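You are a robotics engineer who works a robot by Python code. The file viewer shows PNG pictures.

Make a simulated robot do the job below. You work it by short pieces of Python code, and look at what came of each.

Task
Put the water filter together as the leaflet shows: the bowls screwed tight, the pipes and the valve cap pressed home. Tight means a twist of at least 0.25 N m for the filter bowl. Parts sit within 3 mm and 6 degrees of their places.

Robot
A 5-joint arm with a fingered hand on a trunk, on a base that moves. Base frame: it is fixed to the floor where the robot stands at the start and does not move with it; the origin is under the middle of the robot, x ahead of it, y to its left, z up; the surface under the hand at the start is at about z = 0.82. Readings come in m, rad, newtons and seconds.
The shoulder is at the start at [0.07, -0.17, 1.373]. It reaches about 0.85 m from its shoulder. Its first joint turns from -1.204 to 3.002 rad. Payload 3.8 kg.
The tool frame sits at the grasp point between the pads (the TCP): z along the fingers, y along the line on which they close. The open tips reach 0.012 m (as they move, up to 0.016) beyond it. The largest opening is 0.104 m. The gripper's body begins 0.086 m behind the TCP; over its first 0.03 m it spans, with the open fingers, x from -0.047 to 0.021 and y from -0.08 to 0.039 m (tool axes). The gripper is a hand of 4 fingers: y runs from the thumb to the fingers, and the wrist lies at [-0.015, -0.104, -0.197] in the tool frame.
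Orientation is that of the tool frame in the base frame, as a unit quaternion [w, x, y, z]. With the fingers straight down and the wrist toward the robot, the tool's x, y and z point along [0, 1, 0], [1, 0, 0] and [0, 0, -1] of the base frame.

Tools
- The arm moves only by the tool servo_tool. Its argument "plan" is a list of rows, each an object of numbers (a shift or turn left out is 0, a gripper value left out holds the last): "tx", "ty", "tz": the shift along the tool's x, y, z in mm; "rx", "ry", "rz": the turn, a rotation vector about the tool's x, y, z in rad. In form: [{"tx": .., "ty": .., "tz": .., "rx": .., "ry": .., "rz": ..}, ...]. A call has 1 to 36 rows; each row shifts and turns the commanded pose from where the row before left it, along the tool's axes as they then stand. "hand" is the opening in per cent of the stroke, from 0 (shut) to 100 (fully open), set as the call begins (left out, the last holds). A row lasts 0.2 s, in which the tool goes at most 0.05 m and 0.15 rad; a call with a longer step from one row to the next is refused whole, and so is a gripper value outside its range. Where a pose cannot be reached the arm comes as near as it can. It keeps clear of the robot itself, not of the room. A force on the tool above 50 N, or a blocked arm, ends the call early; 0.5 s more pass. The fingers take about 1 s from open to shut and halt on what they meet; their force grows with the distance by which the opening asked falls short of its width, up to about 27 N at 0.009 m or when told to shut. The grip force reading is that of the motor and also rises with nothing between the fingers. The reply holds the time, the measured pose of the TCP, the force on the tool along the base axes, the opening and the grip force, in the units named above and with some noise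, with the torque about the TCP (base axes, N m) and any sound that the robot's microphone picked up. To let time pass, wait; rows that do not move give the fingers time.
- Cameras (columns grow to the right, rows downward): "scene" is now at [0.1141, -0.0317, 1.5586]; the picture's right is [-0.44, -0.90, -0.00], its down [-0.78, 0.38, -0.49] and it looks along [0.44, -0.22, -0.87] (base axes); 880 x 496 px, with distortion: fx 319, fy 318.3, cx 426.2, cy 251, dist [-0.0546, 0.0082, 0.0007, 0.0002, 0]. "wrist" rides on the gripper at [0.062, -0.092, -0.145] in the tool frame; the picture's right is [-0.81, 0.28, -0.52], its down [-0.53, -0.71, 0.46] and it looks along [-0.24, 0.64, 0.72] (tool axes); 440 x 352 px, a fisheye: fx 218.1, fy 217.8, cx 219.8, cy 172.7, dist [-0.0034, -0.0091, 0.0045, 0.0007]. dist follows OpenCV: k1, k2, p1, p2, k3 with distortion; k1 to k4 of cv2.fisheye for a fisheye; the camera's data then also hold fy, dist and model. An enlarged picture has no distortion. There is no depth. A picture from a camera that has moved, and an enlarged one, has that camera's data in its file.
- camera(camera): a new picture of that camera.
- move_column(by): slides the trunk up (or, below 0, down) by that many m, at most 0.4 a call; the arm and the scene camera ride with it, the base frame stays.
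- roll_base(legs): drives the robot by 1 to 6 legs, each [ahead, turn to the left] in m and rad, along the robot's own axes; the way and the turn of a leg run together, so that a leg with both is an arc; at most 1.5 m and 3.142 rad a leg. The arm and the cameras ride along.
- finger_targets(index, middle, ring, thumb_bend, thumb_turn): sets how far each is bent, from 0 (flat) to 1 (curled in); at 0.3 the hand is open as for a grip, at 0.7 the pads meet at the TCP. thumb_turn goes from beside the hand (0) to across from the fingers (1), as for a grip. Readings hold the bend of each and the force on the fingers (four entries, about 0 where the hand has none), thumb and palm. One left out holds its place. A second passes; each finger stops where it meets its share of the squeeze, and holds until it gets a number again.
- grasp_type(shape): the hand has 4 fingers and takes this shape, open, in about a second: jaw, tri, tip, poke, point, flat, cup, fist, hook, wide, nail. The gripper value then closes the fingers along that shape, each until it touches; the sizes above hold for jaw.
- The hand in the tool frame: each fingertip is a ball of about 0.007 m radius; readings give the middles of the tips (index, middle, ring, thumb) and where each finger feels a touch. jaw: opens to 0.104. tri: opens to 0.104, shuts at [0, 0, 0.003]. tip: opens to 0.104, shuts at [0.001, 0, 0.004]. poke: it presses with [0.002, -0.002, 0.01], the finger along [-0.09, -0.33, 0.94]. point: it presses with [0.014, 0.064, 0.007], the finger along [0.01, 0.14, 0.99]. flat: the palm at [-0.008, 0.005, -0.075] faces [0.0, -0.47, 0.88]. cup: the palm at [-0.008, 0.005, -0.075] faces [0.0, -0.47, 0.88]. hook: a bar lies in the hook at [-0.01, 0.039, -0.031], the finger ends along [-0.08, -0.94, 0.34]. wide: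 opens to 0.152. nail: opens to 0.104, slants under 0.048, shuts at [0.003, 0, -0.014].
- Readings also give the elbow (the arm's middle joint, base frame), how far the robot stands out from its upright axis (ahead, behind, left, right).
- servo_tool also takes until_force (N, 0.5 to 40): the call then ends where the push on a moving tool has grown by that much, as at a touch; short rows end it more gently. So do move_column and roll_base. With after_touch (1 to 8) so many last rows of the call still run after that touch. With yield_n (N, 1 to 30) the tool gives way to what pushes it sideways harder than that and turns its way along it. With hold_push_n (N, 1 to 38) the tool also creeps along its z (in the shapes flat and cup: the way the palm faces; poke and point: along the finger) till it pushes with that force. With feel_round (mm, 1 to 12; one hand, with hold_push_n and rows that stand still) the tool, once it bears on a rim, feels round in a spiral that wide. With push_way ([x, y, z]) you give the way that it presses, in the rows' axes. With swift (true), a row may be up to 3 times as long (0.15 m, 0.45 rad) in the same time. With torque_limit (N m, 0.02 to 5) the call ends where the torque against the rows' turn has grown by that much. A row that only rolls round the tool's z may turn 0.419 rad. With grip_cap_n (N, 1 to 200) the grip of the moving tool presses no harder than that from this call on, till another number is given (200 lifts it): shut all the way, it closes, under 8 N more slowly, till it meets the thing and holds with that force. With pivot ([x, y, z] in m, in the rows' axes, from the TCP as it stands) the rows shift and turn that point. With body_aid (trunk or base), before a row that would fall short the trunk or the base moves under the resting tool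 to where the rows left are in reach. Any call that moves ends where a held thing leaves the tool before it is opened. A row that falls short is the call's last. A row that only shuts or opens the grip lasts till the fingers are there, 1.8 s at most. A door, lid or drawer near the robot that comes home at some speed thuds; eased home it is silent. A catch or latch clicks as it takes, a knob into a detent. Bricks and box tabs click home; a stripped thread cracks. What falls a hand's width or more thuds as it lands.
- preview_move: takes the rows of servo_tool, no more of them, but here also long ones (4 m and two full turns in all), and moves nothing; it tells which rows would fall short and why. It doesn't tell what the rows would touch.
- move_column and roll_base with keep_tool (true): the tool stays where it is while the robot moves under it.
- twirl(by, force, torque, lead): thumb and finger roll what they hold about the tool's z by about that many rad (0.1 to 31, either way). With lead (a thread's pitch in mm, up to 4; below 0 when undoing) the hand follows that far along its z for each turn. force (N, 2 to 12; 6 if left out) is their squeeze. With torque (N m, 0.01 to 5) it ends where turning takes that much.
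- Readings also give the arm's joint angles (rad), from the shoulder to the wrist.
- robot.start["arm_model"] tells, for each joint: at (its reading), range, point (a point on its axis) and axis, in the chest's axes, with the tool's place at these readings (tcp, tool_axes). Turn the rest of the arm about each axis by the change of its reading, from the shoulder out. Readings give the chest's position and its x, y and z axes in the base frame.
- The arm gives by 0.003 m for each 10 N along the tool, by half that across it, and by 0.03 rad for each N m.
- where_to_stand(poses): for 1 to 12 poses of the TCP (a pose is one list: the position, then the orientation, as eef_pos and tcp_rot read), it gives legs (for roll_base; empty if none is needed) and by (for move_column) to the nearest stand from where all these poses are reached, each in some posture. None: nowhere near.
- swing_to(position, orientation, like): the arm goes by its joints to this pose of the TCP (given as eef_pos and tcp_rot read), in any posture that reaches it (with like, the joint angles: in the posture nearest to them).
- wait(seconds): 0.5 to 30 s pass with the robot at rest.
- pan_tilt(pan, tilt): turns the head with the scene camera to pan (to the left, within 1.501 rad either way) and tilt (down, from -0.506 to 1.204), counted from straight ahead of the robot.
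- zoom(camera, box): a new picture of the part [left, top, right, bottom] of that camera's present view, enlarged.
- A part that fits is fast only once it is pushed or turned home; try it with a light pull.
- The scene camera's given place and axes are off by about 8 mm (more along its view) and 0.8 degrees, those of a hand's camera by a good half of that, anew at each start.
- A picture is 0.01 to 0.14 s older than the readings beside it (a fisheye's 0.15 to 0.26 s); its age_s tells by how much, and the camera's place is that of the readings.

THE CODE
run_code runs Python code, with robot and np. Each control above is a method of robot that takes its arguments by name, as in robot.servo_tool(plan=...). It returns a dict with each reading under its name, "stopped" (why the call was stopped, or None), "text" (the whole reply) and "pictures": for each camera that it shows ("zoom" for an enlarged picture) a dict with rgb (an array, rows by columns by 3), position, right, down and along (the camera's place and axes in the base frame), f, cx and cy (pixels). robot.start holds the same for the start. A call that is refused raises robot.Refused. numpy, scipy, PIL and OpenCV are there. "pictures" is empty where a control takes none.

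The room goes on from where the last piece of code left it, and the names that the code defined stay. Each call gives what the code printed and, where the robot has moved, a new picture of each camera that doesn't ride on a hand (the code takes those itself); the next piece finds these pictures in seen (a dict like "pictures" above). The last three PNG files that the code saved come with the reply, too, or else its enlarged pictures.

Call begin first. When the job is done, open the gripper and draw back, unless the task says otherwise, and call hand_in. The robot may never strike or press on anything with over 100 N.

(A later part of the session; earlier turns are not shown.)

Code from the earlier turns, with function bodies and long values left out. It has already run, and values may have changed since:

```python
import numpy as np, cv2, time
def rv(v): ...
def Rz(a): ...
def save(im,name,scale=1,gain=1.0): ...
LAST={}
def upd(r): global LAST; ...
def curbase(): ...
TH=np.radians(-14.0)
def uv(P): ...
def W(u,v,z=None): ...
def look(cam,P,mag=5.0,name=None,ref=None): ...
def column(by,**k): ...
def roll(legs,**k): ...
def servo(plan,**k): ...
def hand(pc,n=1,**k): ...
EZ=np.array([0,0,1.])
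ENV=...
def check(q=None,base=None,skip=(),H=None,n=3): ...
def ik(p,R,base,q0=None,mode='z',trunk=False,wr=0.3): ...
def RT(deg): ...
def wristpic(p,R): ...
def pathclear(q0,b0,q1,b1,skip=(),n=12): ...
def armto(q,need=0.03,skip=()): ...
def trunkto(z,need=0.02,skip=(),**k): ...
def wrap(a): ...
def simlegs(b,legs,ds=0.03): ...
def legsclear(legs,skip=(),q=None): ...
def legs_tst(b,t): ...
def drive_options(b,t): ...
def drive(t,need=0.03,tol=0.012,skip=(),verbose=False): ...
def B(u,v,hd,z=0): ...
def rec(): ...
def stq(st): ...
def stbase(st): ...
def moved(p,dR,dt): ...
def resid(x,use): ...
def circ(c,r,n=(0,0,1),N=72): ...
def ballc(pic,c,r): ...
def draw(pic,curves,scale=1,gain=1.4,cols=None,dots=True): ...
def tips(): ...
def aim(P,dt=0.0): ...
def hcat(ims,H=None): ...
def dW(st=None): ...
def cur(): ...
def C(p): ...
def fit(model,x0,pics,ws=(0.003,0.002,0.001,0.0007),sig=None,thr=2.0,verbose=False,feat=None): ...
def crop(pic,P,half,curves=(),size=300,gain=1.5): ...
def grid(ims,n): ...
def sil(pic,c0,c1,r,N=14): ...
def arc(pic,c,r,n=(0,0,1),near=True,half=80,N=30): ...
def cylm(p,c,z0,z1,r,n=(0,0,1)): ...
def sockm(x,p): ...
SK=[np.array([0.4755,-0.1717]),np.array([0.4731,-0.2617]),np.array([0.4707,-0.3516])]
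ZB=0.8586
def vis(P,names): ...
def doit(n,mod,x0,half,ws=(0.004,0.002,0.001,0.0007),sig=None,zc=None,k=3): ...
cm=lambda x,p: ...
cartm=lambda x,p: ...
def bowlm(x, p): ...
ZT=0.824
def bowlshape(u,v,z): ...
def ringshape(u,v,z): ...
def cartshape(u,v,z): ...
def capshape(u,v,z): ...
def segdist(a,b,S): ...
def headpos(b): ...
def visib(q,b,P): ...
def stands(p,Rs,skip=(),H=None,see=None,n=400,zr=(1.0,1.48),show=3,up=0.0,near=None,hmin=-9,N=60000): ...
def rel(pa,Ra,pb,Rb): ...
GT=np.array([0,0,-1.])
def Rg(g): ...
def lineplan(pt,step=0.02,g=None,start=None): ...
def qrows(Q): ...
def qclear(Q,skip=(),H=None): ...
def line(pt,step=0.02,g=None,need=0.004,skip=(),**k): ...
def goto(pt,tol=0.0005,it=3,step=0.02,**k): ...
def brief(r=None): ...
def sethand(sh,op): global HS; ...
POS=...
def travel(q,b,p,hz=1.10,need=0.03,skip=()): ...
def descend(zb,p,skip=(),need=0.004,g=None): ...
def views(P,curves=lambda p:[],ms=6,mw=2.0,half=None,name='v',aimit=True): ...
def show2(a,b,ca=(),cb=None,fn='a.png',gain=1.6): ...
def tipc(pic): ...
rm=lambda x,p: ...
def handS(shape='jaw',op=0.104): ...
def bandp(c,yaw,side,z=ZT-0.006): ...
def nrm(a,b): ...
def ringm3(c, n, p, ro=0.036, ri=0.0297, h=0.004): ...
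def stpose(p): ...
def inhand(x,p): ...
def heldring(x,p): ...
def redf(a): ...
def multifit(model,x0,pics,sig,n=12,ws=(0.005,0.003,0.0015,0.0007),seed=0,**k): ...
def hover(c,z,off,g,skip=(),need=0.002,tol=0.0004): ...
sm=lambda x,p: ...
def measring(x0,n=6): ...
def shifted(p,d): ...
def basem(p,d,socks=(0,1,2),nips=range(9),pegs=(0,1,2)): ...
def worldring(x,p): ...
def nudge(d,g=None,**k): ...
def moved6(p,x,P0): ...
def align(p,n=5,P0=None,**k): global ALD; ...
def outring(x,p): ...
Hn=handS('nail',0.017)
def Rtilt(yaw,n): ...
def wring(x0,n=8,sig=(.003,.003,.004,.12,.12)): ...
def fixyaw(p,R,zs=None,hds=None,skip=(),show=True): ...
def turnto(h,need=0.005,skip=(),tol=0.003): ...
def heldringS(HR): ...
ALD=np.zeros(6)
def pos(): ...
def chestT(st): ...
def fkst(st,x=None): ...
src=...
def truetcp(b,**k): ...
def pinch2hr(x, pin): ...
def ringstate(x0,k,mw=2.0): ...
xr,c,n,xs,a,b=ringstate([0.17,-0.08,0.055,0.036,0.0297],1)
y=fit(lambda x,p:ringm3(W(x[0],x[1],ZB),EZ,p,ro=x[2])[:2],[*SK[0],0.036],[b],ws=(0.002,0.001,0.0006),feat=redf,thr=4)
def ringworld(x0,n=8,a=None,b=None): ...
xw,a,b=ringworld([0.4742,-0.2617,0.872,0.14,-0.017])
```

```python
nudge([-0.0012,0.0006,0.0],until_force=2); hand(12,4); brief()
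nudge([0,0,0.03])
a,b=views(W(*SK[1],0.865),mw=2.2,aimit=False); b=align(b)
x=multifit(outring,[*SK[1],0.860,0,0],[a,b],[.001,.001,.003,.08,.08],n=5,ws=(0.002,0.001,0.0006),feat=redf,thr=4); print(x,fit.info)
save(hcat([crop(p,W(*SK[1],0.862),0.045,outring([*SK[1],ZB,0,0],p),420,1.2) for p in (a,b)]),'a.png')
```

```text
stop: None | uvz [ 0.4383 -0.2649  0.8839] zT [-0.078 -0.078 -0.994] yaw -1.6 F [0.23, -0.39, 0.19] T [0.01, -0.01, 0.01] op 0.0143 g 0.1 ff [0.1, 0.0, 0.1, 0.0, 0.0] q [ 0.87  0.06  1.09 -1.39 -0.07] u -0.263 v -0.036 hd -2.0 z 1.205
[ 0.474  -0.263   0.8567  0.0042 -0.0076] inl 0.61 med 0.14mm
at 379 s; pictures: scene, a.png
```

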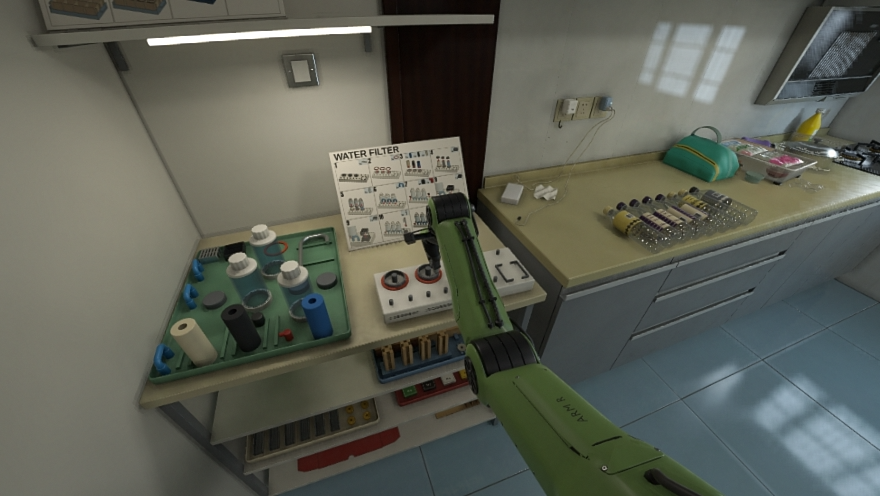

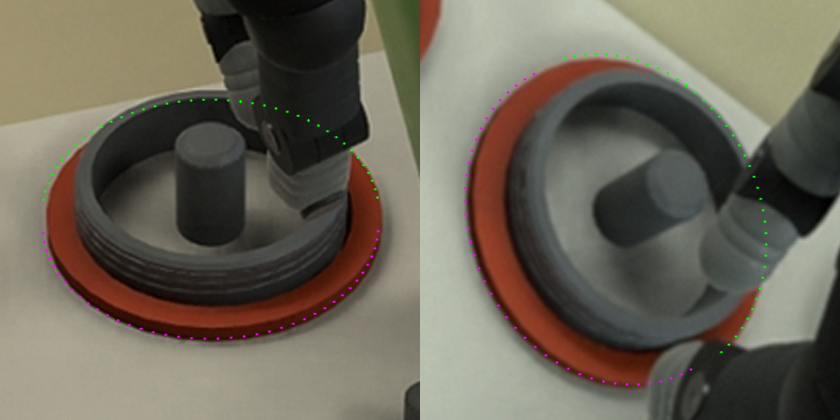

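```python
ENV['ringC']=ringshape(*SK[1],ZB)
for y in (-70,-60,-52): stands(bandp(POS['ringB'],y,-1),[RT(y)],skip=('ringB','table'),H=Hn,show=1,n=400,hmin=-0.001,N=200000)
print('bowl1 away')
for side in (-1,1):
  for y in (-30,-10,10,25): stands(bandp(POS['ringB'],y,side),[RT(y)],skip=('ringB','table','bowl1'),H=Hn,show=1,n=300,hmin=-0.001)
Hc=handS('tri',0.064)
for n in ('cap1','cap2','cap3'):
    print(n)
    for y in (-70,-50,-25,0,25,50,70): stands(W(*POS[n],0.838),[RT(y)],skip=(n,'table','cream','black','blue'),H=Hc,show=1,n=150,hmin=0.001)
```

```text
yaw -70 ('drip', 0.0095) sc 1.59 [ 0.64  0.8   0.44 -1.49  1.88] u 0.012 v 0.033 hd 73.5 z 1.281 ('bowl2', 0.0355) vis 0.000
yaw -60 ('bowl1', 0.0145) sc 1.57 [ 0.61  0.79  0.39 -1.35  1.82] u 0.013 v -0.012 hd 77.6 z 1.305 ('bowl2', 0.033) vis 0.000
yaw -52 ('bowl1', 0.0062) sc 1.56 [ 0.5   0.74  0.47 -1.23  1.74] u 0.009 v 0.019 hd 73.9 z 1.343 ('bowl1', 0.0308) vis 0.000
bowl1 away
yaw -30 ('trayrim', 0.0319) sc 1.40 [ 0.33  0.69  0.55 -0.94  1.53] u 0.013 v 0.022 hd 71.9 z 1.400 ('bowl2', 0.0207) vis 0.000
yaw -10 ('spout', 0.0253) sc 1.74 [ 0.4   0.65  0.57 -0.77  1.17] u 0.001 v -0.029 hd 68.7 z 1.391 ('bowl2', 0.026) vis 0.000
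yaw 10 ('spout', 0.0211) sc 2.17 [ 0.64  0.42  0.57 -0.69  0.57] u -0.000 v -0.055 hd 52.1 z 1.356 ('bowl3', 0.0404) vis 0.000
yaw 25 ('spout', 0.0175) sc 2.27 [ 0.97  0.36  0.48 -0.86  0.33] u 0.008 v -0.244 hd 57.8 z 1.223 ('bowl3', 0.0496) vis 0.000
yaw -30 hand ('trayrim', -0.0083)
yaw -10 hand ('trayrim', -0.0102)
yaw 10 hand ('trayrim', -0.0102)
yaw 25 hand ('trayrim', -0.0083)
cap1
yaw -70 hand ('wallL', -0.0419)
yaw -50 hand ('wallL', -0.0442)
yaw -25 hand ('wallL', -0.0256)
yaw 0 ('wallL', 0.0135) sc 2.64 [ 0.73  0.7   0.68 -1.13  0.93] u -0.170 v -0.087 hd 76.3 z 1.239 ('bowl2', 0.057) vis 0.000
yaw 25 ('pipe2', 0.0061) sc 1.86 [ 0.85  0.49  0.63 -0.96  0.55] u -0.103 v -0.182 hd 72.6 z 1.250 ('bowl2', 0.0241) vis 0.000
yaw 50 hand ('bowl2', -0.0102)
yaw 70 hand ('pipe2', -0.0138)
cap2
yaw -70 hand ('bowl2', -0.0101)
yaw -50 hand ('bowl2', -0.007)
yaw -25 hand ('bowl3', -0.0159)
yaw 0 hand ('bowl3', -0.0238)
yaw 25 hand ('bowl3', -0.009)
yaw 50 hand ('bowl3', -0.0061)
yaw 70 ('cap3', 0.0013) sc 2.49 [-0.6   0.76  0.53  0.45  1.26] u -0.018 v -0.177 hd 109.8 z 1.475 ('bowl3', 0.0546) vis 0.000
cap3
yaw -70 hand ('trayrim', -0.0082)
yaw -50 hand ('bowl3', -0.0145)
yaw -25 hand ('bowl3', -0.0085)
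yaw 0 hand ('bowl3', -0.0069)
yaw 25 ('bowl3', 0.014) sc 2.64 [-0.6   0.79  0.8  -0.17  1.77] u -0.081 v -0.173 hd 99.1 z 1.478 ('bowl3', 0.0577) vis 0.000
yaw 50 ('trayrim', 0.0017) sc 2.64 [ 0.99 -0.05  0.85 -1.2  -0.04] u -0.048 v -0.455 hd 45.7 z 1.149 ('nips', 0.0675) vis 0.000
yaw 70 hand ('trayrim', -0.0051)
at 379 s; pictures: none, as the robot has not moved
```

```python
src=r'''
def goto(pt,tol=0.0025,it=2,step=0.02,**k):
    for i in range(it):
        r=line(pt,step,**k)
        if r['stopped']: print('STOPPED',r['stopped']); break
        g=k.get('g'); g=GT if g is None else g
        if np.linalg.norm(cur()[0]-pt)<tol and np.linalg.norm(cur()[1].T@[0,0,1.]-g)<0.008: break
    return r
def hover(c,z,off,g,skip=(),need=0.002):
    for i in range(2):
        p,R=cur(); tgt=W(*c,z)-R@off
        if np.linalg.norm(tgt-p)<0.0015 and i: break
        line(tgt,g=g,skip=skip,need=need)
        if LAST['stopped']: print('STOP',LAST['stopped']); break
def best(S): return max(S,key=lambda s:s[0])
def rise(z,need=0.003,skip=(),g=None):
    dz=z-cur()[0][2]; t=min(1.47,curbase()[3]+dz)
    if t>curbase()[3]+0.003: trunkto(t,need=need,skip=skip)
    if z-cur()[0][2]>0.005: line(cur()[0]+[0,0,z-cur()[0][2]],need=need,skip=skip,g=g)
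def knobm(x,p):
    c=W(x[0],x[1]); return [circ([*c,x[2]+0.1492],0.0191,N=48),circ([*c,x[2]+0.119],0.0343)]
'''
open('/workdir/lib22.py','w').write(src); exec(src)
rise(1.06); sethand('tri',0.058)
pk=W(*POS['bowl1'],0.963)
S=stands(pk,[RT(y) for y in (0,15)],skip=('bowl1',),show=1,n=400,see=pk,zr=(1.2,1.40),near=B(-0.02,-0.05,40))
sc,q,bb,ac,v=best(S)
travel(q,bb,pk,hz=1.05); descend(bb[3]+0.03,pk+[0,0,0.03],skip=()); brief()
a,b=views(pk,mw=2.0)
x=fit(knobm,[*POS['bowl1'],ZT],[b],ws=(0.003,0.0015,0.0007),sig=[.005,.005,.0003]); print(x,fit.info)
show2(a,b,knobm(x,a)+tipc(a),knobm(x,b)+tipc(b),gain=1.2)
```

```text
yaw 0 ('bowl2', 0.0433) sc 2.55 [ 0.64  0.51  1.47 -1.65  0.7 ] u -0.051 v -0.069 hd 52.3 z 1.257 ('blue', 0.0535) vis 0.000
yaw 15 ('bowl2', 0.0492) sc 2.71 [ 0.76  0.26  1.32 -1.48  0.32] u -0.058 v -0.057 hd 40.1 z 1.260 ('blue', 0.0601) vis 0.008
stop: None | uvz [0.6627 0.1409 0.9932] zT [ 0.  0. -1.] yaw 15.6 F [0.1, 0.3, -0.1] T [0.0, 0.0, 0.0] op 0.0584 g 0.0 ff [0.0, 0.0, 0.0, 0.0, 0.0] q [ 0.76  0.26  1.32 -1.47  0.31] u -0.056 v -0.058 hd 40.2 z 1.295
[0.6618 0.1401 0.8268] inl 0.44 med 0.30mm
at 396 s; pictures: scene, a.png
```

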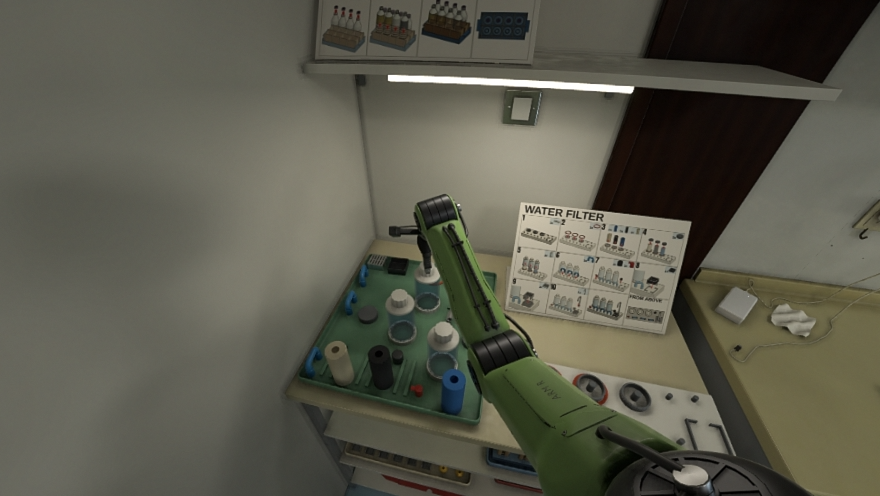

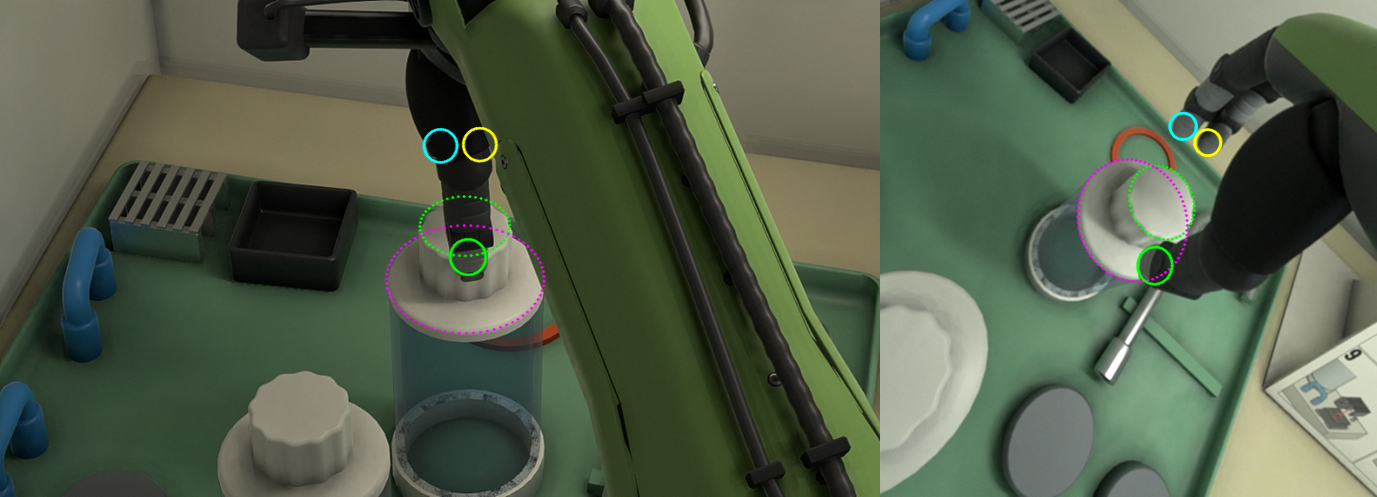

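```python
line(W(x[0],x[1],0.966),skip=('bowl1',)); 
servo([{}]*6,hand=0,grip_cap_n=14); brief(); print(LAST['fingertips'])
def bowlS(top): return np.array([(0,0,top+z,0.036) for z in (0.05,0.07,0.09,0.113)]+[(0.03*np.cos(t),0.03*np.sin(t),top+0.143,0.006) for t in np.arange(0,6.28,0.5)])
del ENV['bowl1']; HELD=bowlS(-0.007)
column(0.05); upd(robot.wait(seconds=1)); brief()
line(W(0.645,0.02,1.016),need=0.01,step=0.015); 
turnto(np.radians(26)+TH,need=0.01)
line(W(0.61,-0.15,1.0),need=0.01,step=0.015); brief()
column(-0.028); column(-0.02,until_force=3); brief()
```

```text
stop: None | uvz [0.6607 0.1404 0.9666] zT [ 0.  0. -1.] yaw 15.6 F [0.13, 0.05, 0.1] T [-0.01, 0.02, 0.0] op 0.0319 g 14.2 ff [7.3, 6.7, 0.1, 0.1, 13.4] q [ 0.72  0.25  1.29 -1.41  0.32] u -0.056 v -0.058 hd 40.2 z 1.295
    touch [[0.0067, 0.0178, 0.0039], [-0.007, 0.0169, 0.0037], None, [-0.0001, -0.0195, 0.003]]
[[0.0095, 0.0217, 0.0037], [-0.0085, 0.0216, 0.0041], [-0.0244, -0.0051, -0.0639], [-0.0003, -0.0252, 0.003]]
stop: None | uvz [0.6625 0.1385 1.0169] zT [ 0.  0. -1.] yaw 15.6 F [-0.21, -0.11, -0.74] T [0.0, 0.0, 0.0] op 0.032 g 13.6 ff [7.2, 6.7, 0.0, 0.0, 13.3] q [ 0.72  0.26  1.3  -1.41  0.32] u -0.057 v -0.058 hd 40.2 z 1.344
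    touch [[0.0065, 0.0179, 0.0038], [-0.0068, 0.0165, 0.0037], None, [0.0005, -0.0202, 0.0025]]
Traceback (most recent call last):
  File "code87", line 8, in <module>
    turnto(np.radians(26)+TH,need=0.01)
    ~~~~~~^^^^^^^^^^^^^^^^^^^^^^^^^^^^^
RuntimeError: turn too close (0.0086, ('hand', 'leaflet', 'u -0.057 v -0.058 hd 31.7 z 1.344'))
at 404 s; pictures: scene
```

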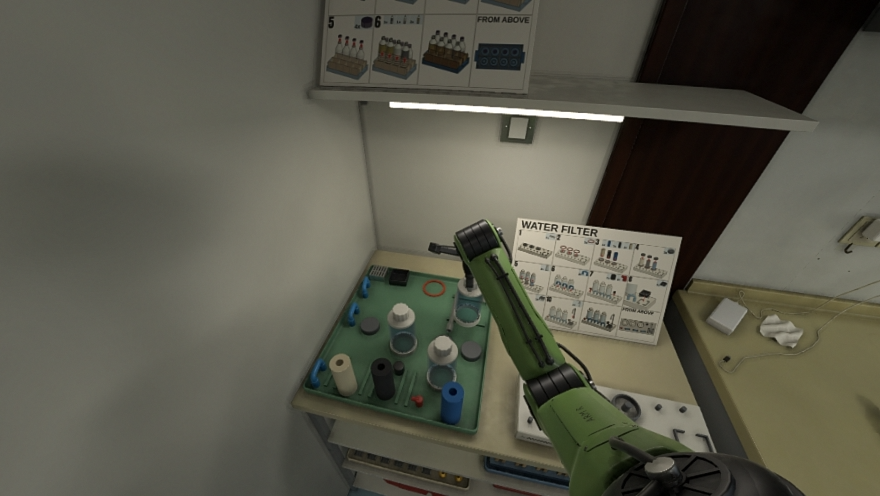

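```python
line(W(0.615,0.012,1.016),need=0.01,step=0.015)
turnto(np.radians(27)+TH,need=0.01,tol=0.02)
line(W(0.61,-0.15,1.0),need=0.01,step=0.015); brief()
column(-0.027); column(-0.02,until_force=3); brief()
```

```text
stop: None | uvz [ 0.6084 -0.1503  1.0005] zT [-0.001 -0.001 -1.   ] yaw -21.1 F [0.1, 0.2, -0.6] T [0.01, 0.02, 0.0] op 0.0305 g 14.0 ff [7.0, 6.1, 0.0, 0.0, 13.0] q [ 0.4   0.47  1.73 -1.67  0.76] u -0.057 v -0.059 hd 27.2 z 1.344
    touch [[0.0082, 0.018, 0.0034], [-0.0062, 0.0167, 0.0036], None, [0.0006, -0.02, 0.0031]]
stop: the force on the tool changed by as much as was asked; the commanded pose is now the measured one | uvz [ 0.6095 -0.1492  0.9614] zT [-0.001 -0.001 -1.   ] yaw -21.1 F [-0.1, -1.1, 0.9] T [0.0, -0.02, 0.01] op 0.03 g 13.9 ff [7.2, 6.7, 0.0, 0.1, 13.3] q [ 0.4   0.47  1.73 -1.66  0.76] u -0.056 v -0.058 hd 27.2 z 1.306
    touch [[0.0082, 0.0185, 0.004], [-0.0069, 0.0164, 0.004], None, [0.0001, -0.02, 0.0028]]
at 409 s; pictures: scene
```

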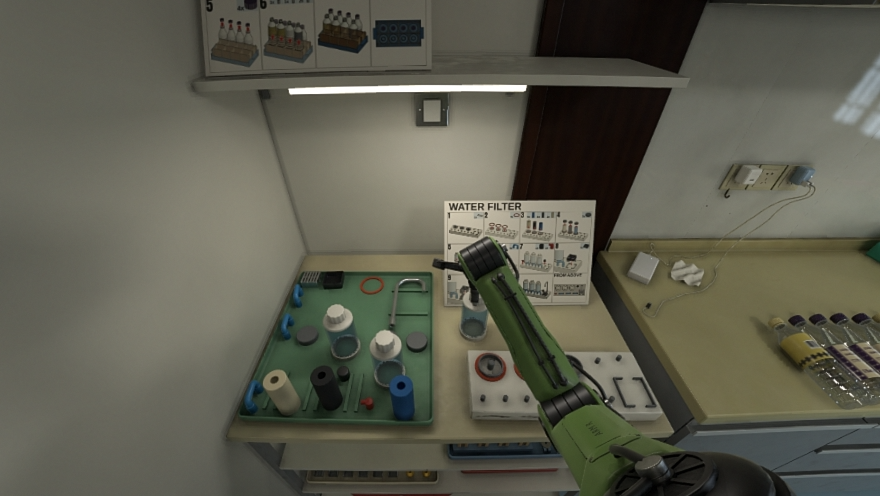

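```python
hand(58,4); HELD=np.zeros((0,4)); POS['bowl1']=tuple(pos()[:2]); column(0.06); ENV['bowl1']=bowlshape(*POS['bowl1'],0.8195)
rise(1.06); sethand('nail',0.017)
pB=bandp(POS['ringB'],12,-1)
S=stands(pB,[RT(12)],skip=('ringB','table'),show=3,n=900,N=200000,near=B(-0.02,-0.055,50))
sc,q,bb,ac,v=S[0]
travel(q,bb,pB,hz=1.04); descend(bb[3]+0.02,pB+[0,0,0.02],skip=('ringB',)); brief()
b=C(look('wrist',W(*POS['ringB'],ZT),2.5)); x=fit(rm,POS['ringB'],[b],ws=(0.003,0.0015,0.0007),feat=redf,thr=4); print(x,fit.info)
p,R=cur(); print('ring centre in tool',R.T@(W(*x,ZT)-p),check(skip=('ringB','table')))
save(draw(b,rm(x,b)+tipc(b),1.0),'a.png')
```

```text
yaw 12 ('spout', 0.0209) sc 2.25 [ 0.64  0.38  0.49 -0.59  0.52] u 0.013 v -0.042 hd 49.9 z 1.382 ('bowl3', 0.0498) vis 0.000
yaw 12 ('spout', 0.0209) sc 2.23 [ 0.64  0.36  0.49 -0.58  0.49] u 0.015 v -0.026 hd 47.6 z 1.386 ('bowl3', 0.05) vis 0.000
yaw 12 ('spout', 0.0209) sc 2.22 [ 0.63  0.36  0.55 -0.63  0.49] u 0.013 v -0.031 hd 47.6 z 1.377 ('bowl3', 0.0455) vis 0.000
stop: None | uvz [0.7455 0.1338 0.8374] zT [ 0.005 -0.003 -1.   ] yaw 12.5 F [-1.2, -0.4, 0.3] T [0.0, 0.0, 0.0] op 0.0173 g 0.1 ff [0.1, 0.1, 0.0, 0.1, 0.0] q [ 0.65  0.38  0.48 -0.59  0.5 ] u 0.012 v -0.040 hd 49.6 z 1.403
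[0.7769 0.1439] inl 0.58 med 0.11mm
ring centre in tool [0.0031 0.0328 0.0135] {'hand': [('spout', 0.0307), ('bowl2', 0.0413), ('trayrim', 0.0459)], 'arm': [('bowl2', 0.0648), ('bowl3', 0.0691)], 'body': [('wallL', 0.1323)]}
at 434 s; pictures: scene, a.png
```

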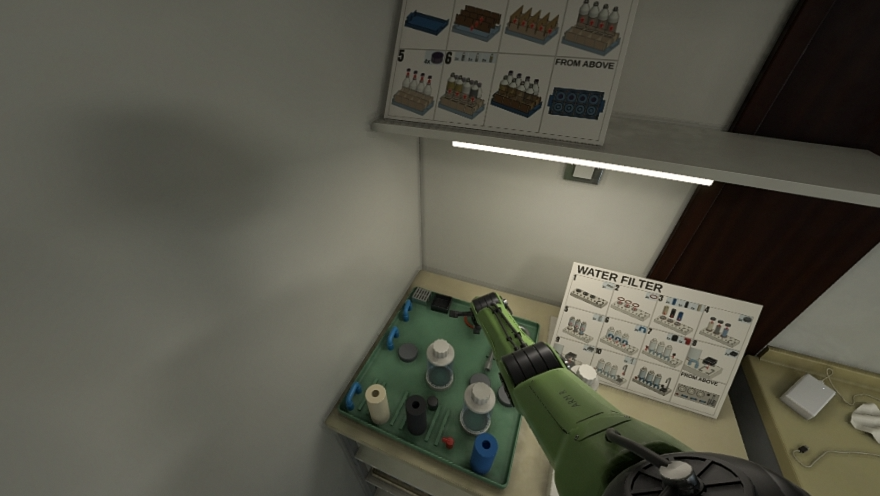

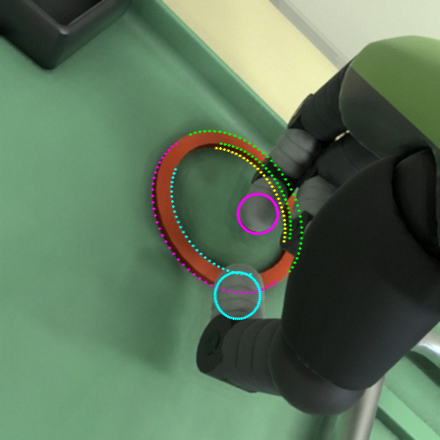

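```python
nudge([0.0004,0.0003,0.022]); column(-0.034); brief()
b=C(look('wrist',W(*POS['ringB'],ZT),2.5)); x=fit(rm,x,[b],ws=(0.003,0.0015,0.0007),feat=redf,thr=4); p,R=cur(); print('ring centre in tool',R.T@(W(*x,ZT)-p))
column(-0.012,until_force=2.0); brief()
servo([{}]*4,hold_push_n=4); brief()
servo([{}]*8,hand=0,grip_cap_n=5,hold_push_n=4); brief()
column(0.008); brief()
if not LAST['stopped']: column(0.02); upd(robot.wait(seconds=1.5)); brief()
HR,b=wring([0.002,0.032,-0.006,0,0.05]); save(draw(b,heldring(HR,b),1.0),'a.png')
```

```text
stop: None | uvz [0.7466 0.1352 0.8256] zT [ 0.    -0.007 -1.   ] yaw 11.0 F [0.6, 0.3, -0.2] T [0.0, -0.04, 0.0] op 0.0173 g 0.0 ff [0.0, 0.0, 0.1, 0.0, 0.0] q [ 0.59  0.39  0.68 -0.73  0.55] u 0.013 v -0.040 hd 49.6 z 1.367
ring centre in tool [0.0031 0.0323 0.0015]
stop: the force on the tool changed by as much as was asked; the commanded pose is now the measured one | uvz [0.7469 0.1354 0.8177] zT [ 0.001 -0.006 -1.   ] yaw 11.0 F [-0.8, -0.2, -0.1] T [0.0, 0.0, 0.03] op 0.0174 g 0.2 ff [0.6, 0.1, 0.0, 0.0, 0.0] q [ 0.59  0.39  0.68 -0.73  0.55] u 0.013 v -0.040 hd 49.6 z 1.358
    touch [[0.0063, 0.013, -0.0076], None, None, None]
stop: None | uvz [0.7465 0.1356 0.8175] zT [ 0.006 -0.002 -1.   ] yaw 11.0 F [-0.12, -0.41, 3.16] T [0.04, -0.05, 0.0] op 0.0173 g 0.1 ff [4.3, 0.0, 0.1, 0.0, 0.1] q [ 0.59  0.39  0.67 -0.72  0.55] u 0.013 v -0.041 hd 49.6 z 1.359
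    touch [[0.006, 0.0135, -0.0068], None, None, None]
stop: None | uvz [0.7469 0.1362 0.8169] zT [ 0.006 -0.002 -1.   ] yaw 11.0 F [0.9, -0.08, 3.54] T [0.03, -0.03, -0.01] op 0.0029 g 5.1 ff [6.5, 0.1, 0.0, 0.0, 3.6] q [ 0.59  0.39  0.67 -0.72  0.55] u 0.013 v -0.041 hd 49.6 z 1.359
    touch [[0.0032, 0.0061, -0.0079], None, None, [0.0032, -0.0046, -0.0108]]
stop: None | uvz [0.7465 0.1353 0.8223] zT [ 0.003 -0.002 -1.   ] yaw 11.0 F [-0.7, -0.1, -0.8] T [-0.02, 0.0, 0.04] op 0.0023 g 3.0 ff [2.1, 0.1, 0.0, 0.0, 1.7] q [ 0.59  0.39  0.66 -0.72  0.54] u 0.012 v -0.041 hd 49.6 z 1.366
    touch [[0.0017, 0.0015, -0.0089], None, None, [0.0013, -0.0045, -0.0097]]
stop: None | uvz [0.7484 0.1339 0.8429] zT [ 0.003 -0.002 -1.   ] yaw 11.0 F [0.02, 0.08, 0.17] T [0.03, 0.01, 0.02] op 0.0023 g 2.9 ff [2.0, 0.1, 0.0, 0.0, 2.0] q [ 0.59  0.39  0.66 -0.72  0.54] u 0.012 v -0.040 hd 49.6 z 1.385
    touch [[0.0003, 0.0011, -0.0089], None, None, [0.0016, -0.005, -0.0099]]
in hand [ 0.0051  0.031  -0.0055  0.063   0.0323] inl 0.39 med 0.15mm
at 443 s; pictures: scene, a.png
```

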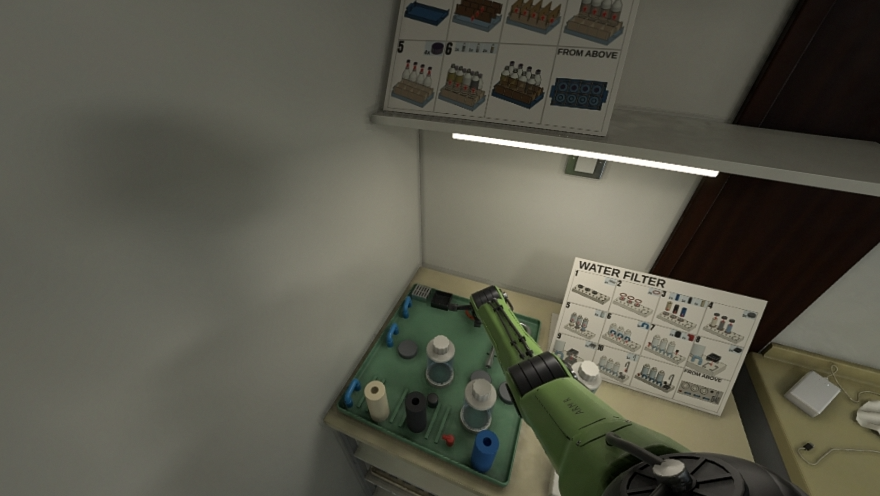

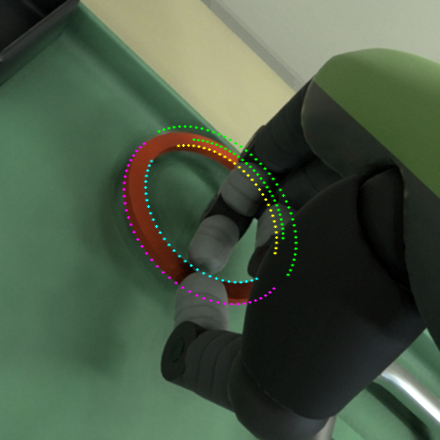

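```python
del ENV['ringB']; HELD=heldringS(np.array([0.004,0.031,-0.002,0.06,0.12]))
column(0.065)
def ok():
    brief(); assert not LAST['stopped'] and LAST.get('touch') is not None
line(W(0.635,0.02,0.905),step=0.008,need=0.008); ok()
line(W(0.575,-0.03,0.905),step=0.008,need=0.008); ok()
print(check())
for d in (-8,-16,-24,-32): print(d,legsclear([[0,np.radians(d)]]))
```

```text
stop: None | uvz [0.6352 0.0194 0.9054] zT [ 0.005  0.006 -1.   ] yaw 1.0 F [-0.1, -0.1, 1.0] T [0.0, -0.03, 0.01] op 0.0022 g 2.8 ff [1.7, 0.1, 0.0, 0.0, 1.9] q [-0.03  0.52  1.49 -1.05  0.98] u 0.014 v -0.040 hd 49.6 z 1.452
    touch [[0.001, 0.0003, -0.0095], None, None, [0.0006, -0.0049, -0.0105]]
stop: None | uvz [ 0.574  -0.0293  0.9051] zT [-0.004 -0.005 -1.   ] yaw 2.6 F [1.0, -0.5, -0.2] T [0.0, 0.03, 0.02] op 0.0008 g 3.8 ff [2.9, 0.1, 0.0, 0.1, 2.8] q [-0.3   0.6   1.73 -1.05  1.11] u 0.014 v -0.040 hd 49.6 z 1.452
    touch [[0.0026, 0.001, -0.0078], None, None, [0.0008, -0.0048, -0.0076]]
{'hand': [('bowl1', 0.0464), ('bowl3', 0.0573), ('cap3', 0.0641)], 'arm': [('bowl3', 0.0989), ('blue', 0.1315)], 'body': [('table', 0.0243)]}
-8 (-0.0258, ('hand', 'bowl1', 'u 0.014 v -0.040 hd 41.6 z 1.452'))
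-16 (-0.0364, ('hand', 'bowl1', 'u 0.014 v -0.040 hd 40.0 z 1.452'))
-24 (-0.0296, ('hand', 'bowl1', 'u 0.014 v -0.040 hd 39.3 z 1.452'))
-32 (-0.0364, ('hand', 'bowl1', 'u 0.014 v -0.040 hd 40.0 z 1.452'))
at 452 s; pictures: scene
```

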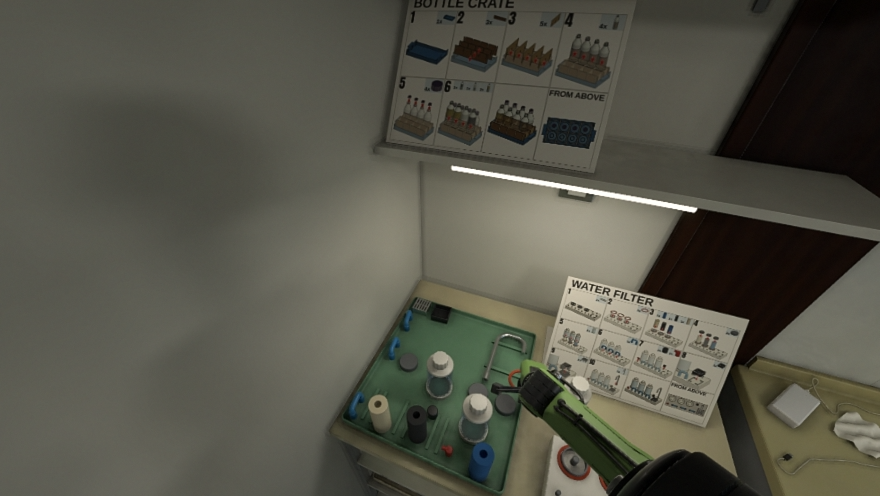

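```python
HR,b=wring([0.004,0.03,0.0,0.1,0.15],6); HELD=heldringS(HR)
for t in ((0.50,-0.075),(0.49,-0.06)):
    Q,e=lineplan(W(*t,0.91),0.02); print(t,e,Q[-1],qclear(Q))
line(W(0.495,-0.07,0.91),step=0.008,need=0.008); ok()
for d in (-8,-16,-24,-32,-50): print(d,legsclear([[0,np.radians(d)]]))
```

```text
in hand [0.0026 0.0324 0.003  0.0645 0.2005] inl 0.51 med 0.07mm
(0.5, -0.075) 2.2609696139023884e-13 [-0.6586  0.7563  1.9189 -0.7794  1.116 ] (0.0365, ('hand', 'bowl1', 1))
(0.49, -0.06) 2.579195943434675e-13 [-0.6347  0.7033  1.9411 -0.8051  1.0398] (0.0411, ('hand', 'bowl3', 4))
stop: None | uvz [ 0.4954 -0.0706  0.9098] zT [ 0.004  0.003 -1.   ] yaw 22.0 F [0.3, -0.4, -0.5] T [0.01, 0.04, 0.0] op 0.0008 g 5.1 ff [4.8, 0.1, 0.0, 0.0, 4.7] q [-0.65  0.74  1.92 -0.78  1.09] u 0.014 v -0.040 hd 49.6 z 1.452
    touch [[0.0015, 0.0012, -0.0077], None, None, [0.0017, -0.0061, -0.0079]]
-8 (0.0204, ('hand', 'bowl1', 'u 0.014 v -0.040 hd 41.6 z 1.452'))
-16 (0.0201, ('hand', 'bowl1', 'u 0.014 v -0.040 hd 40.0 z 1.452'))
-24 (0.0212, ('hand', 'bowl1', 'u 0.014 v -0.040 hd 39.3 z 1.452'))
-32 (0.019, ('hand', 'socks', 'u 0.014 v -0.040 hd 17.6 z 1.452'))
-50 (0.0182, ('hand', 'socks', 'u 0.014 v -0.040 hd 16.3 z 1.452'))
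at 455 s; pictures: scene, 629_zoom.png
```

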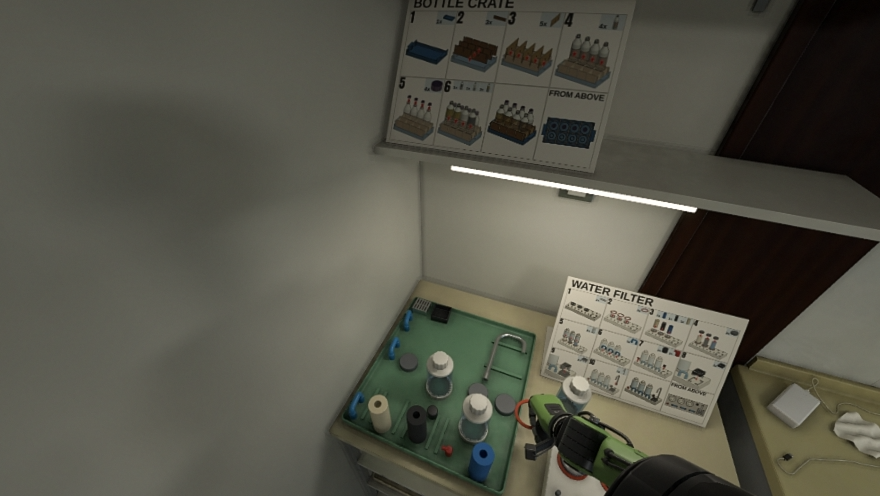

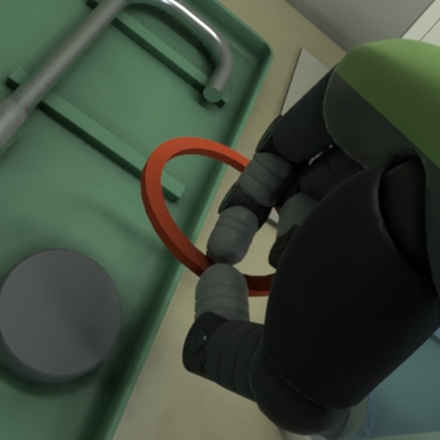

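```python
column(0.008)
roll([[0,np.radians(-30)]]); ok()
line(W(0.45,-0.17,0.915),step=0.008,need=0.008); ok()
m=legsclear([[0,np.radians(-24)]]); print(m); assert m[0]>0.008
roll([[0,np.radians(-24)]]); ok()
HR,b=wring(HR,6); HELD=heldringS(HR)
nt=nrm(HR[3],HR[4])*[1,1,-1]; g=nt-np.array([0,0.11,0]); g/=np.linalg.norm(g); print(g)
hover(SK[2],0.895,HR[:3],g); brief(); print(check())
aim(W(*SK[2],0.875)); c,nn=inhand(HR,{'state':LAST}); ALD=np.zeros(6)
xw,a,b=ringworld([*uv(c),*uv(nn)[:2]])
show2(a,b,worldring(xw,a)[:3],worldring(xw,b)[:3])
```

```text
stop: None | uvz [ 0.4158 -0.3081  0.9181] zT [ 0.003  0.    -1.   ] yaw -7.9 F [-0.2, 0.0, -0.1] T [0.0, 0.03, -0.01] op 0.0008 g 4.8 ff [4.5, 0.0, 0.0, 0.0, 4.5] q [-0.65  0.74  1.92 -0.78  1.09] u 0.014 v -0.041 hd 19.8 z 1.461
    touch [[0.0024, 0.0004, -0.0081], None, None, [0.0006, -0.0057, -0.008]]
stop: None | uvz [ 0.451  -0.1689  0.9131] zT [-0.004 -0.002 -1.   ] yaw 2.7 F [-0.4, 0.3, 0.2] T [0.02, 0.0, -0.01] op 0.001 g 4.8 ff [4.4, 0.0, 0.0, 0.0, 4.2] q [-0.36  0.31  1.92 -0.97  0.49] u 0.013 v -0.041 hd 19.8 z 1.461
    touch [[0.0018, 0.0004, -0.0074], None, None, [0.0009, -0.0054, -0.0084]]
(0.0208, ('hand', 'socks', 'u 0.013 v -0.041 hd 6.1 z 1.461'))
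stop: None | uvz [ 0.3622 -0.3338  0.9141] zT [-0.003  0.003 -1.   ] yaw -20.8 F [0.3, -0.1, 0.2] T [0.0, 0.05, 0.02] op 0.001 g 4.7 ff [4.3, 0.0, 0.0, 0.0, 4.1] q [-0.36  0.31  1.92 -0.97  0.49] u 0.014 v -0.041 hd -3.9 z 1.461
    touch [[0.0019, 0.0001, -0.008], None, None, [0.0007, -0.005, -0.0081]]
in hand [0.0048 0.0332 0.0018 0.048  0.156 ] inl 0.51 med 0.11mm
[ 0.0479  0.0445 -0.9979]
stop: None | uvz [ 0.4414 -0.343   0.8941] zT [ 0.063  0.025 -0.998] yaw -23.1 F [0.0, 0.4, -0.8] T [-0.01, 0.01, -0.02] op 0.001 g 5.2 ff [4.4, 0.1, 0.0, 0.1, 4.1] q [-0.15  0.26  1.66 -0.86  0.48] u 0.014 v -0.041 hd -3.9 z 1.461
    touch [[0.002, 0.0015, -0.0084], None, None, [0.001, -0.005, -0.0085]]
{'hand': [('socks', 0.0174), ('fbase', 0.0301), ('nips', 0.0354)], 'arm': [('nips', 0.1664), ('fbase', 0.1738)], 'body': [('table', 0.0245)]}
d [0.7 0.6 0.3] r [ 0.8 -0.1 -1.8] inl 0.62 med 0.13mm
ring [ 0.4702 -0.3519  0.8961  0.1131 -0.0299] inl 0.42 med 0.11mm
at 467 s; pictures: scene, a.png
```

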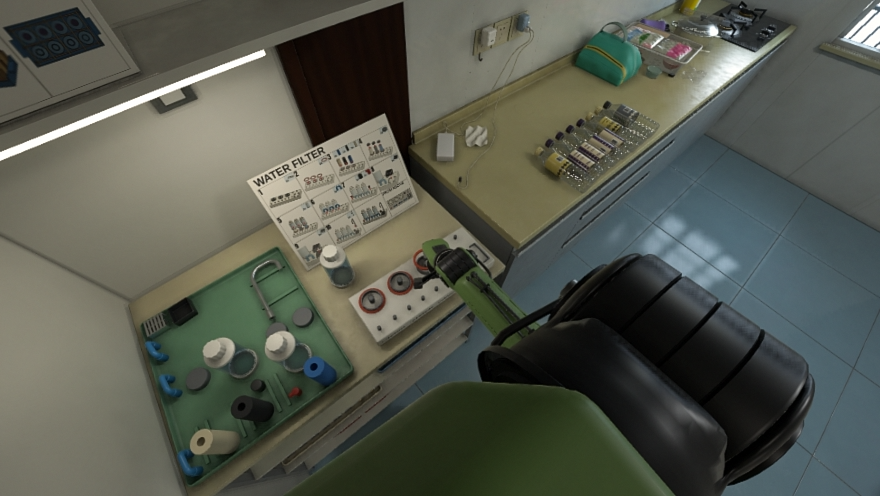

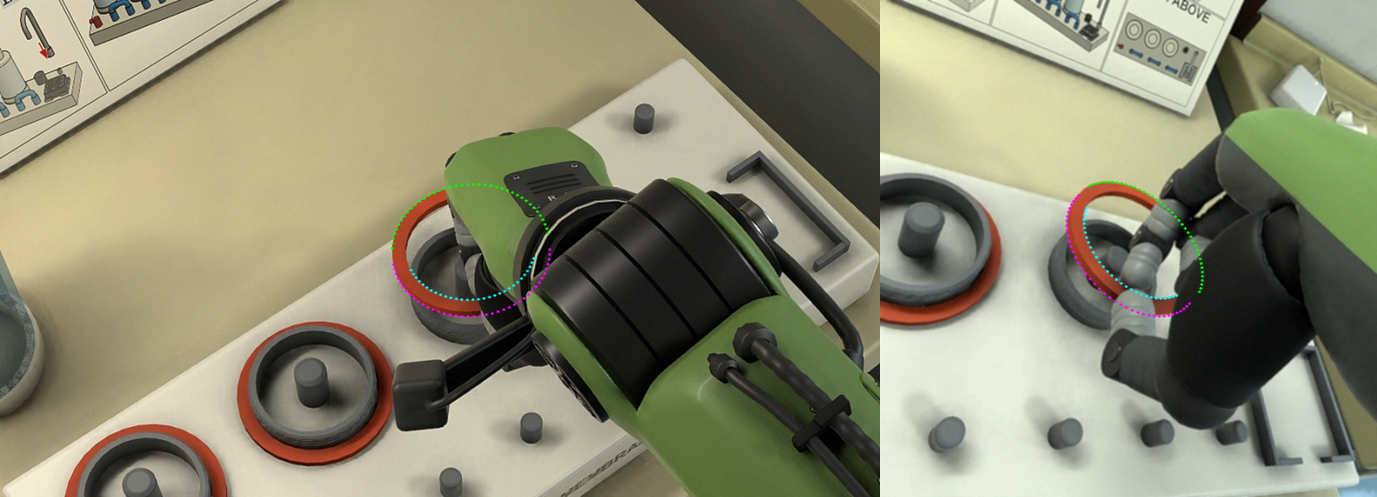

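```python
HELD=np.zeros((0,4))
nudge([*(SK[2]-xw[:2]+[0.0005,0]),0.880-xw[2]],step=0.006)
xw,a,b=ringworld([*SK[2],0.880,*xw[3:]],5)
nudge([*(SK[2]-xw[:2]+[0.0005,-0.0001]),0])
nudge([0,0,-0.011],step=0.002,until_force=1.5); brief()
xw,a,b=ringworld([*SK[2],0.871,*xw[3:]],6)
save(hcat([crop(p,W(*xw[:3]),0.05,worldring(xw,p)[:2],420,1.2) for p in (a,b)]),'a.png')
```

```text
d [ 0.  -1.   0.8] r [ 2.3 -0.7 -2.8] inl 0.56 med 0.14mm
ring [ 0.4708 -0.3536  0.8807  0.1152 -0.0195] inl 0.41 med 0.09mm
stop: stopped in row 6: the force on the tool changed by as much as was asked; the commanded pose now lies on the row's line, as far along as the tool got | uvz [ 0.4404 -0.3396  0.8719] zT [ 0.053  0.025 -0.998] yaw -22.0 F [0.2, 0.7, 0.2] T [0.01, 0.01, 0.04] op 0.0007 g 5.1 ff [4.9, 0.0, 0.0, 0.0, 4.8] q [-0.13  0.24  1.57 -0.79  0.44] u 0.013 v -0.041 hd -3.9 z 1.461
    touch [[0.0038, 0.0012, -0.0074], None, None, [0.0008, -0.0057, -0.0069]]
    stopped in row 6 the force on the tool changed by as much as was asked; the commanded pose now lies on the row's line, as far along as the tool got
d [-0.2  0.2 -0.4] r [ 1.  -0.5 -1.6] inl 0.58 med 0.14mm
ring [ 0.4703 -0.3516  0.875   0.0867 -0.0117] inl 0.39 med 0.07mm
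at 470 s; pictures: scene, a.png
```

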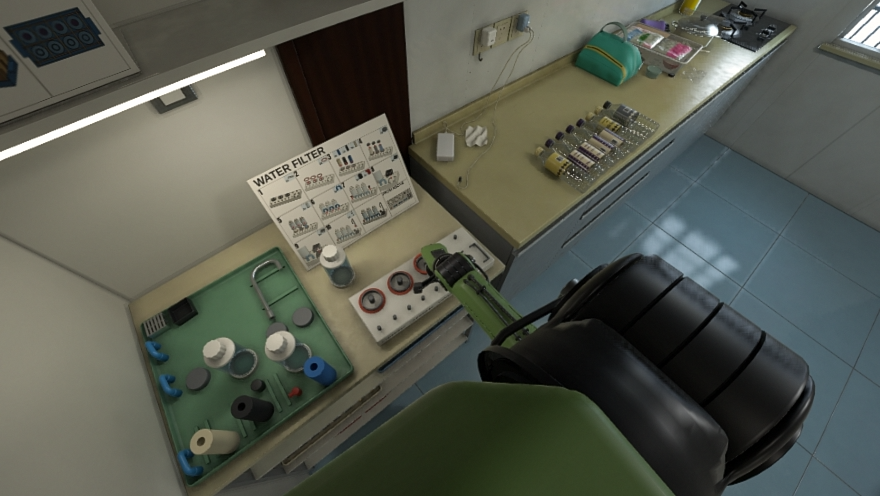

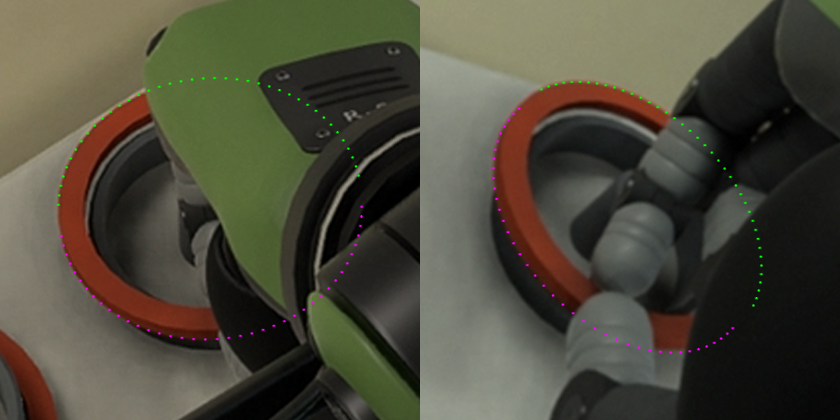

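```python
nudge([0.0006,-0.0001,0.0],until_force=2.5); nudge([0,0,-0.0015],step=0.001,until_force=2.5); brief()
hand(11,4); brief()
nudge([0,0,0.03]); nudge([-0.03,-0.02,0.01])
a,b=views(W(*SK[2],0.865),mw=2.2,aimit=False); b=align(b)
x=multifit(outring,[*SK[2],0.860,0,0],[a,b],[.001,.001,.003,.08,.08],n=6,ws=(0.002,0.001,0.0006),feat=redf,thr=4); print(x,fit.info)
save(hcat([crop(p,W(*SK[2],0.862),0.045,outring([*SK[2],ZB,0,0],p),420,1.2) for p in (a,b)]),'a.png')
```

```text
stop: stopped in row 2: the force on the tool changed by as much as was asked; the commanded pose now lies on the row's line, as far along as the tool got | uvz [ 0.4425 -0.3403  0.8729] zT [ 0.056  0.024 -0.998] yaw -22.0 F [-0.1, 0.9, 1.1] T [-0.01, -0.04, 0.01] op 0.0007 g 5.1 ff [5.9, 0.1, 0.1, 0.0, 4.3] q [-0.12  0.24  1.57 -0.79  0.44] u 0.013 v -0.041 hd -3.9 z 1.461
    touch [[0.0031, 0.0015, -0.008], None, None, [0.0004, -0.0057, -0.0077]]
    stopped in row 2 the force on the tool changed by as much as was asked; the commanded pose now lies on the row's line, as far along as the tool got
stop: None | uvz [ 0.4427 -0.3402  0.8727] zT [ 0.055  0.022 -0.998] yaw -22.0 F [-0.08, 0.19, 0.73] T [-0.02, -0.02, 0.01] op 0.0126 g 0.1 ff [1.0, 0.1, 0.0, 0.0, 0.0] q [-0.12  0.24  1.57 -0.79  0.44] u 0.013 v -0.041 hd -3.9 z 1.461
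    touch [[0.0015, 0.0226, -0.0096], None, None, None]
[ 0.4708 -0.3514  0.8576  0.032  -0.0309] inl 0.75 med 0.16mm
at 475 s; pictures: scene, a.png
```

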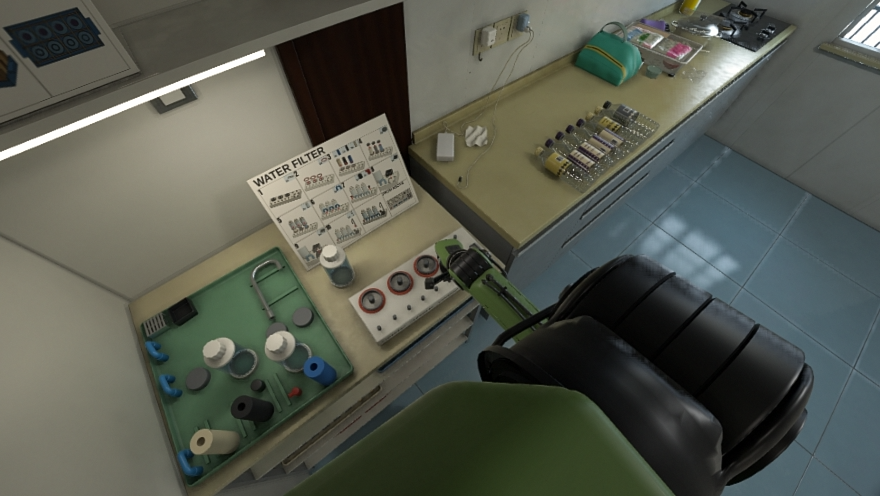

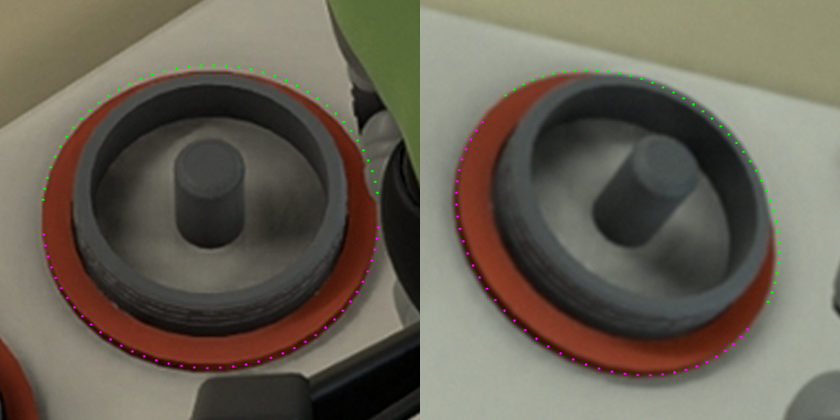

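```python
src=r'''
def spot(p,xy,y=-0.18,h=0.33,g=None):
    """stand at xy (table axes), heading such that p lies at y beside the robot's axis"""
    c=W(*xy); d=np.array(p[:2])-c; hd=np.arctan2(d[1],d[0])-np.arcsin(y/np.linalg.norm(d)); b=np.array([*c,hd,min(p[2]+h,1.47)])
    q,e=ik(np.array(p),Rg(GT if g is None else g),b,[0.6,0.05,1.3,-1.3,0.05]); assert e<1e-4,e
    return q,b
def cartm3(c,n,p,top=True):
    t=c+n*0.110; o=[arc(p,c,0.0229,n,True,80,30)]+sil(p,c+n*0.004,c+n*0.085,0.0229,24)
    if top: o+=[circ(t,0.0229,n,48),circ(t,0.0083,n,24)]
    return o
def worldcart(x,p): return cartm3(W(*x[:3]),Rz(TH)@nrm(x[3],x[4]),p)
def cartS(top): return np.array([(0,0,top+z,0.0235) for z in (0.03,0.05,0.07,0.087)]+[(0.018*np.cos(t),0.018*np.sin(t),top+0.105,0.005) for t in np.arange(0,6.28,0.8)])
XY=(-0.15,-0.08)
def hovercart(n):
    p=W(*POS[n],0.921); q,b=spot(p,XY,h=0.33); print(check(q,b,skip=(n,),H=handS('tri',0.064)))
    sethand('tri',0.064); travel(q,b,p,hz=1.06); descend(b[3]+0.035,p+[0,0,0.035]); brief()
    bw=C(look('wrist',p,2.2)); m=lambda x,pp:cartm3(W(x[0],x[1],ZT),EZ,pp)[3:]
    x=fit(m,POS[n],[bw],ws=(0.003,0.0015,0.0007)); print(x-POS[n],fit.info); return x,draw(bw,m(x,bw)+tipc(bw),1.0,2.0)
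def gripcart(n,x):
    line(W(x[0],x[1],0.921),skip=(n,)); servo([{}]*6,hand=0,grip_cap_n=12); brief()
    global HELD
    del ENV[n]; HELD=cartS(-0.013); column(0.03); rise(1.10,skip=('rails','table')); brief()
'''
open('/workdir/lib23.py','w').write(src); exec(src)
ENV['ringB']=ringshape(*SK[2],ZB)
line(W(0.46,-0.33,1.06),need=0.01)
x,im=hovercart('cream'); save(im,'a.png')
```

```text
{'hand': [('black', 0.0436), ('pipe3', 0.0501), ('wallL', 0.0592)], 'arm': [('blue', 0.1125), ('black', 0.1211)], 'body': [('wallL', 0.172)]}
Traceback (most recent call last):
  File "code96", line 28, in <module>
    x,im=hovercart('cream'); save(im,'a.png')
         ~~~~~~~~~^^^^^^^^^
RuntimeError: travel: no simple way
at 480 s; pictures: scene
```

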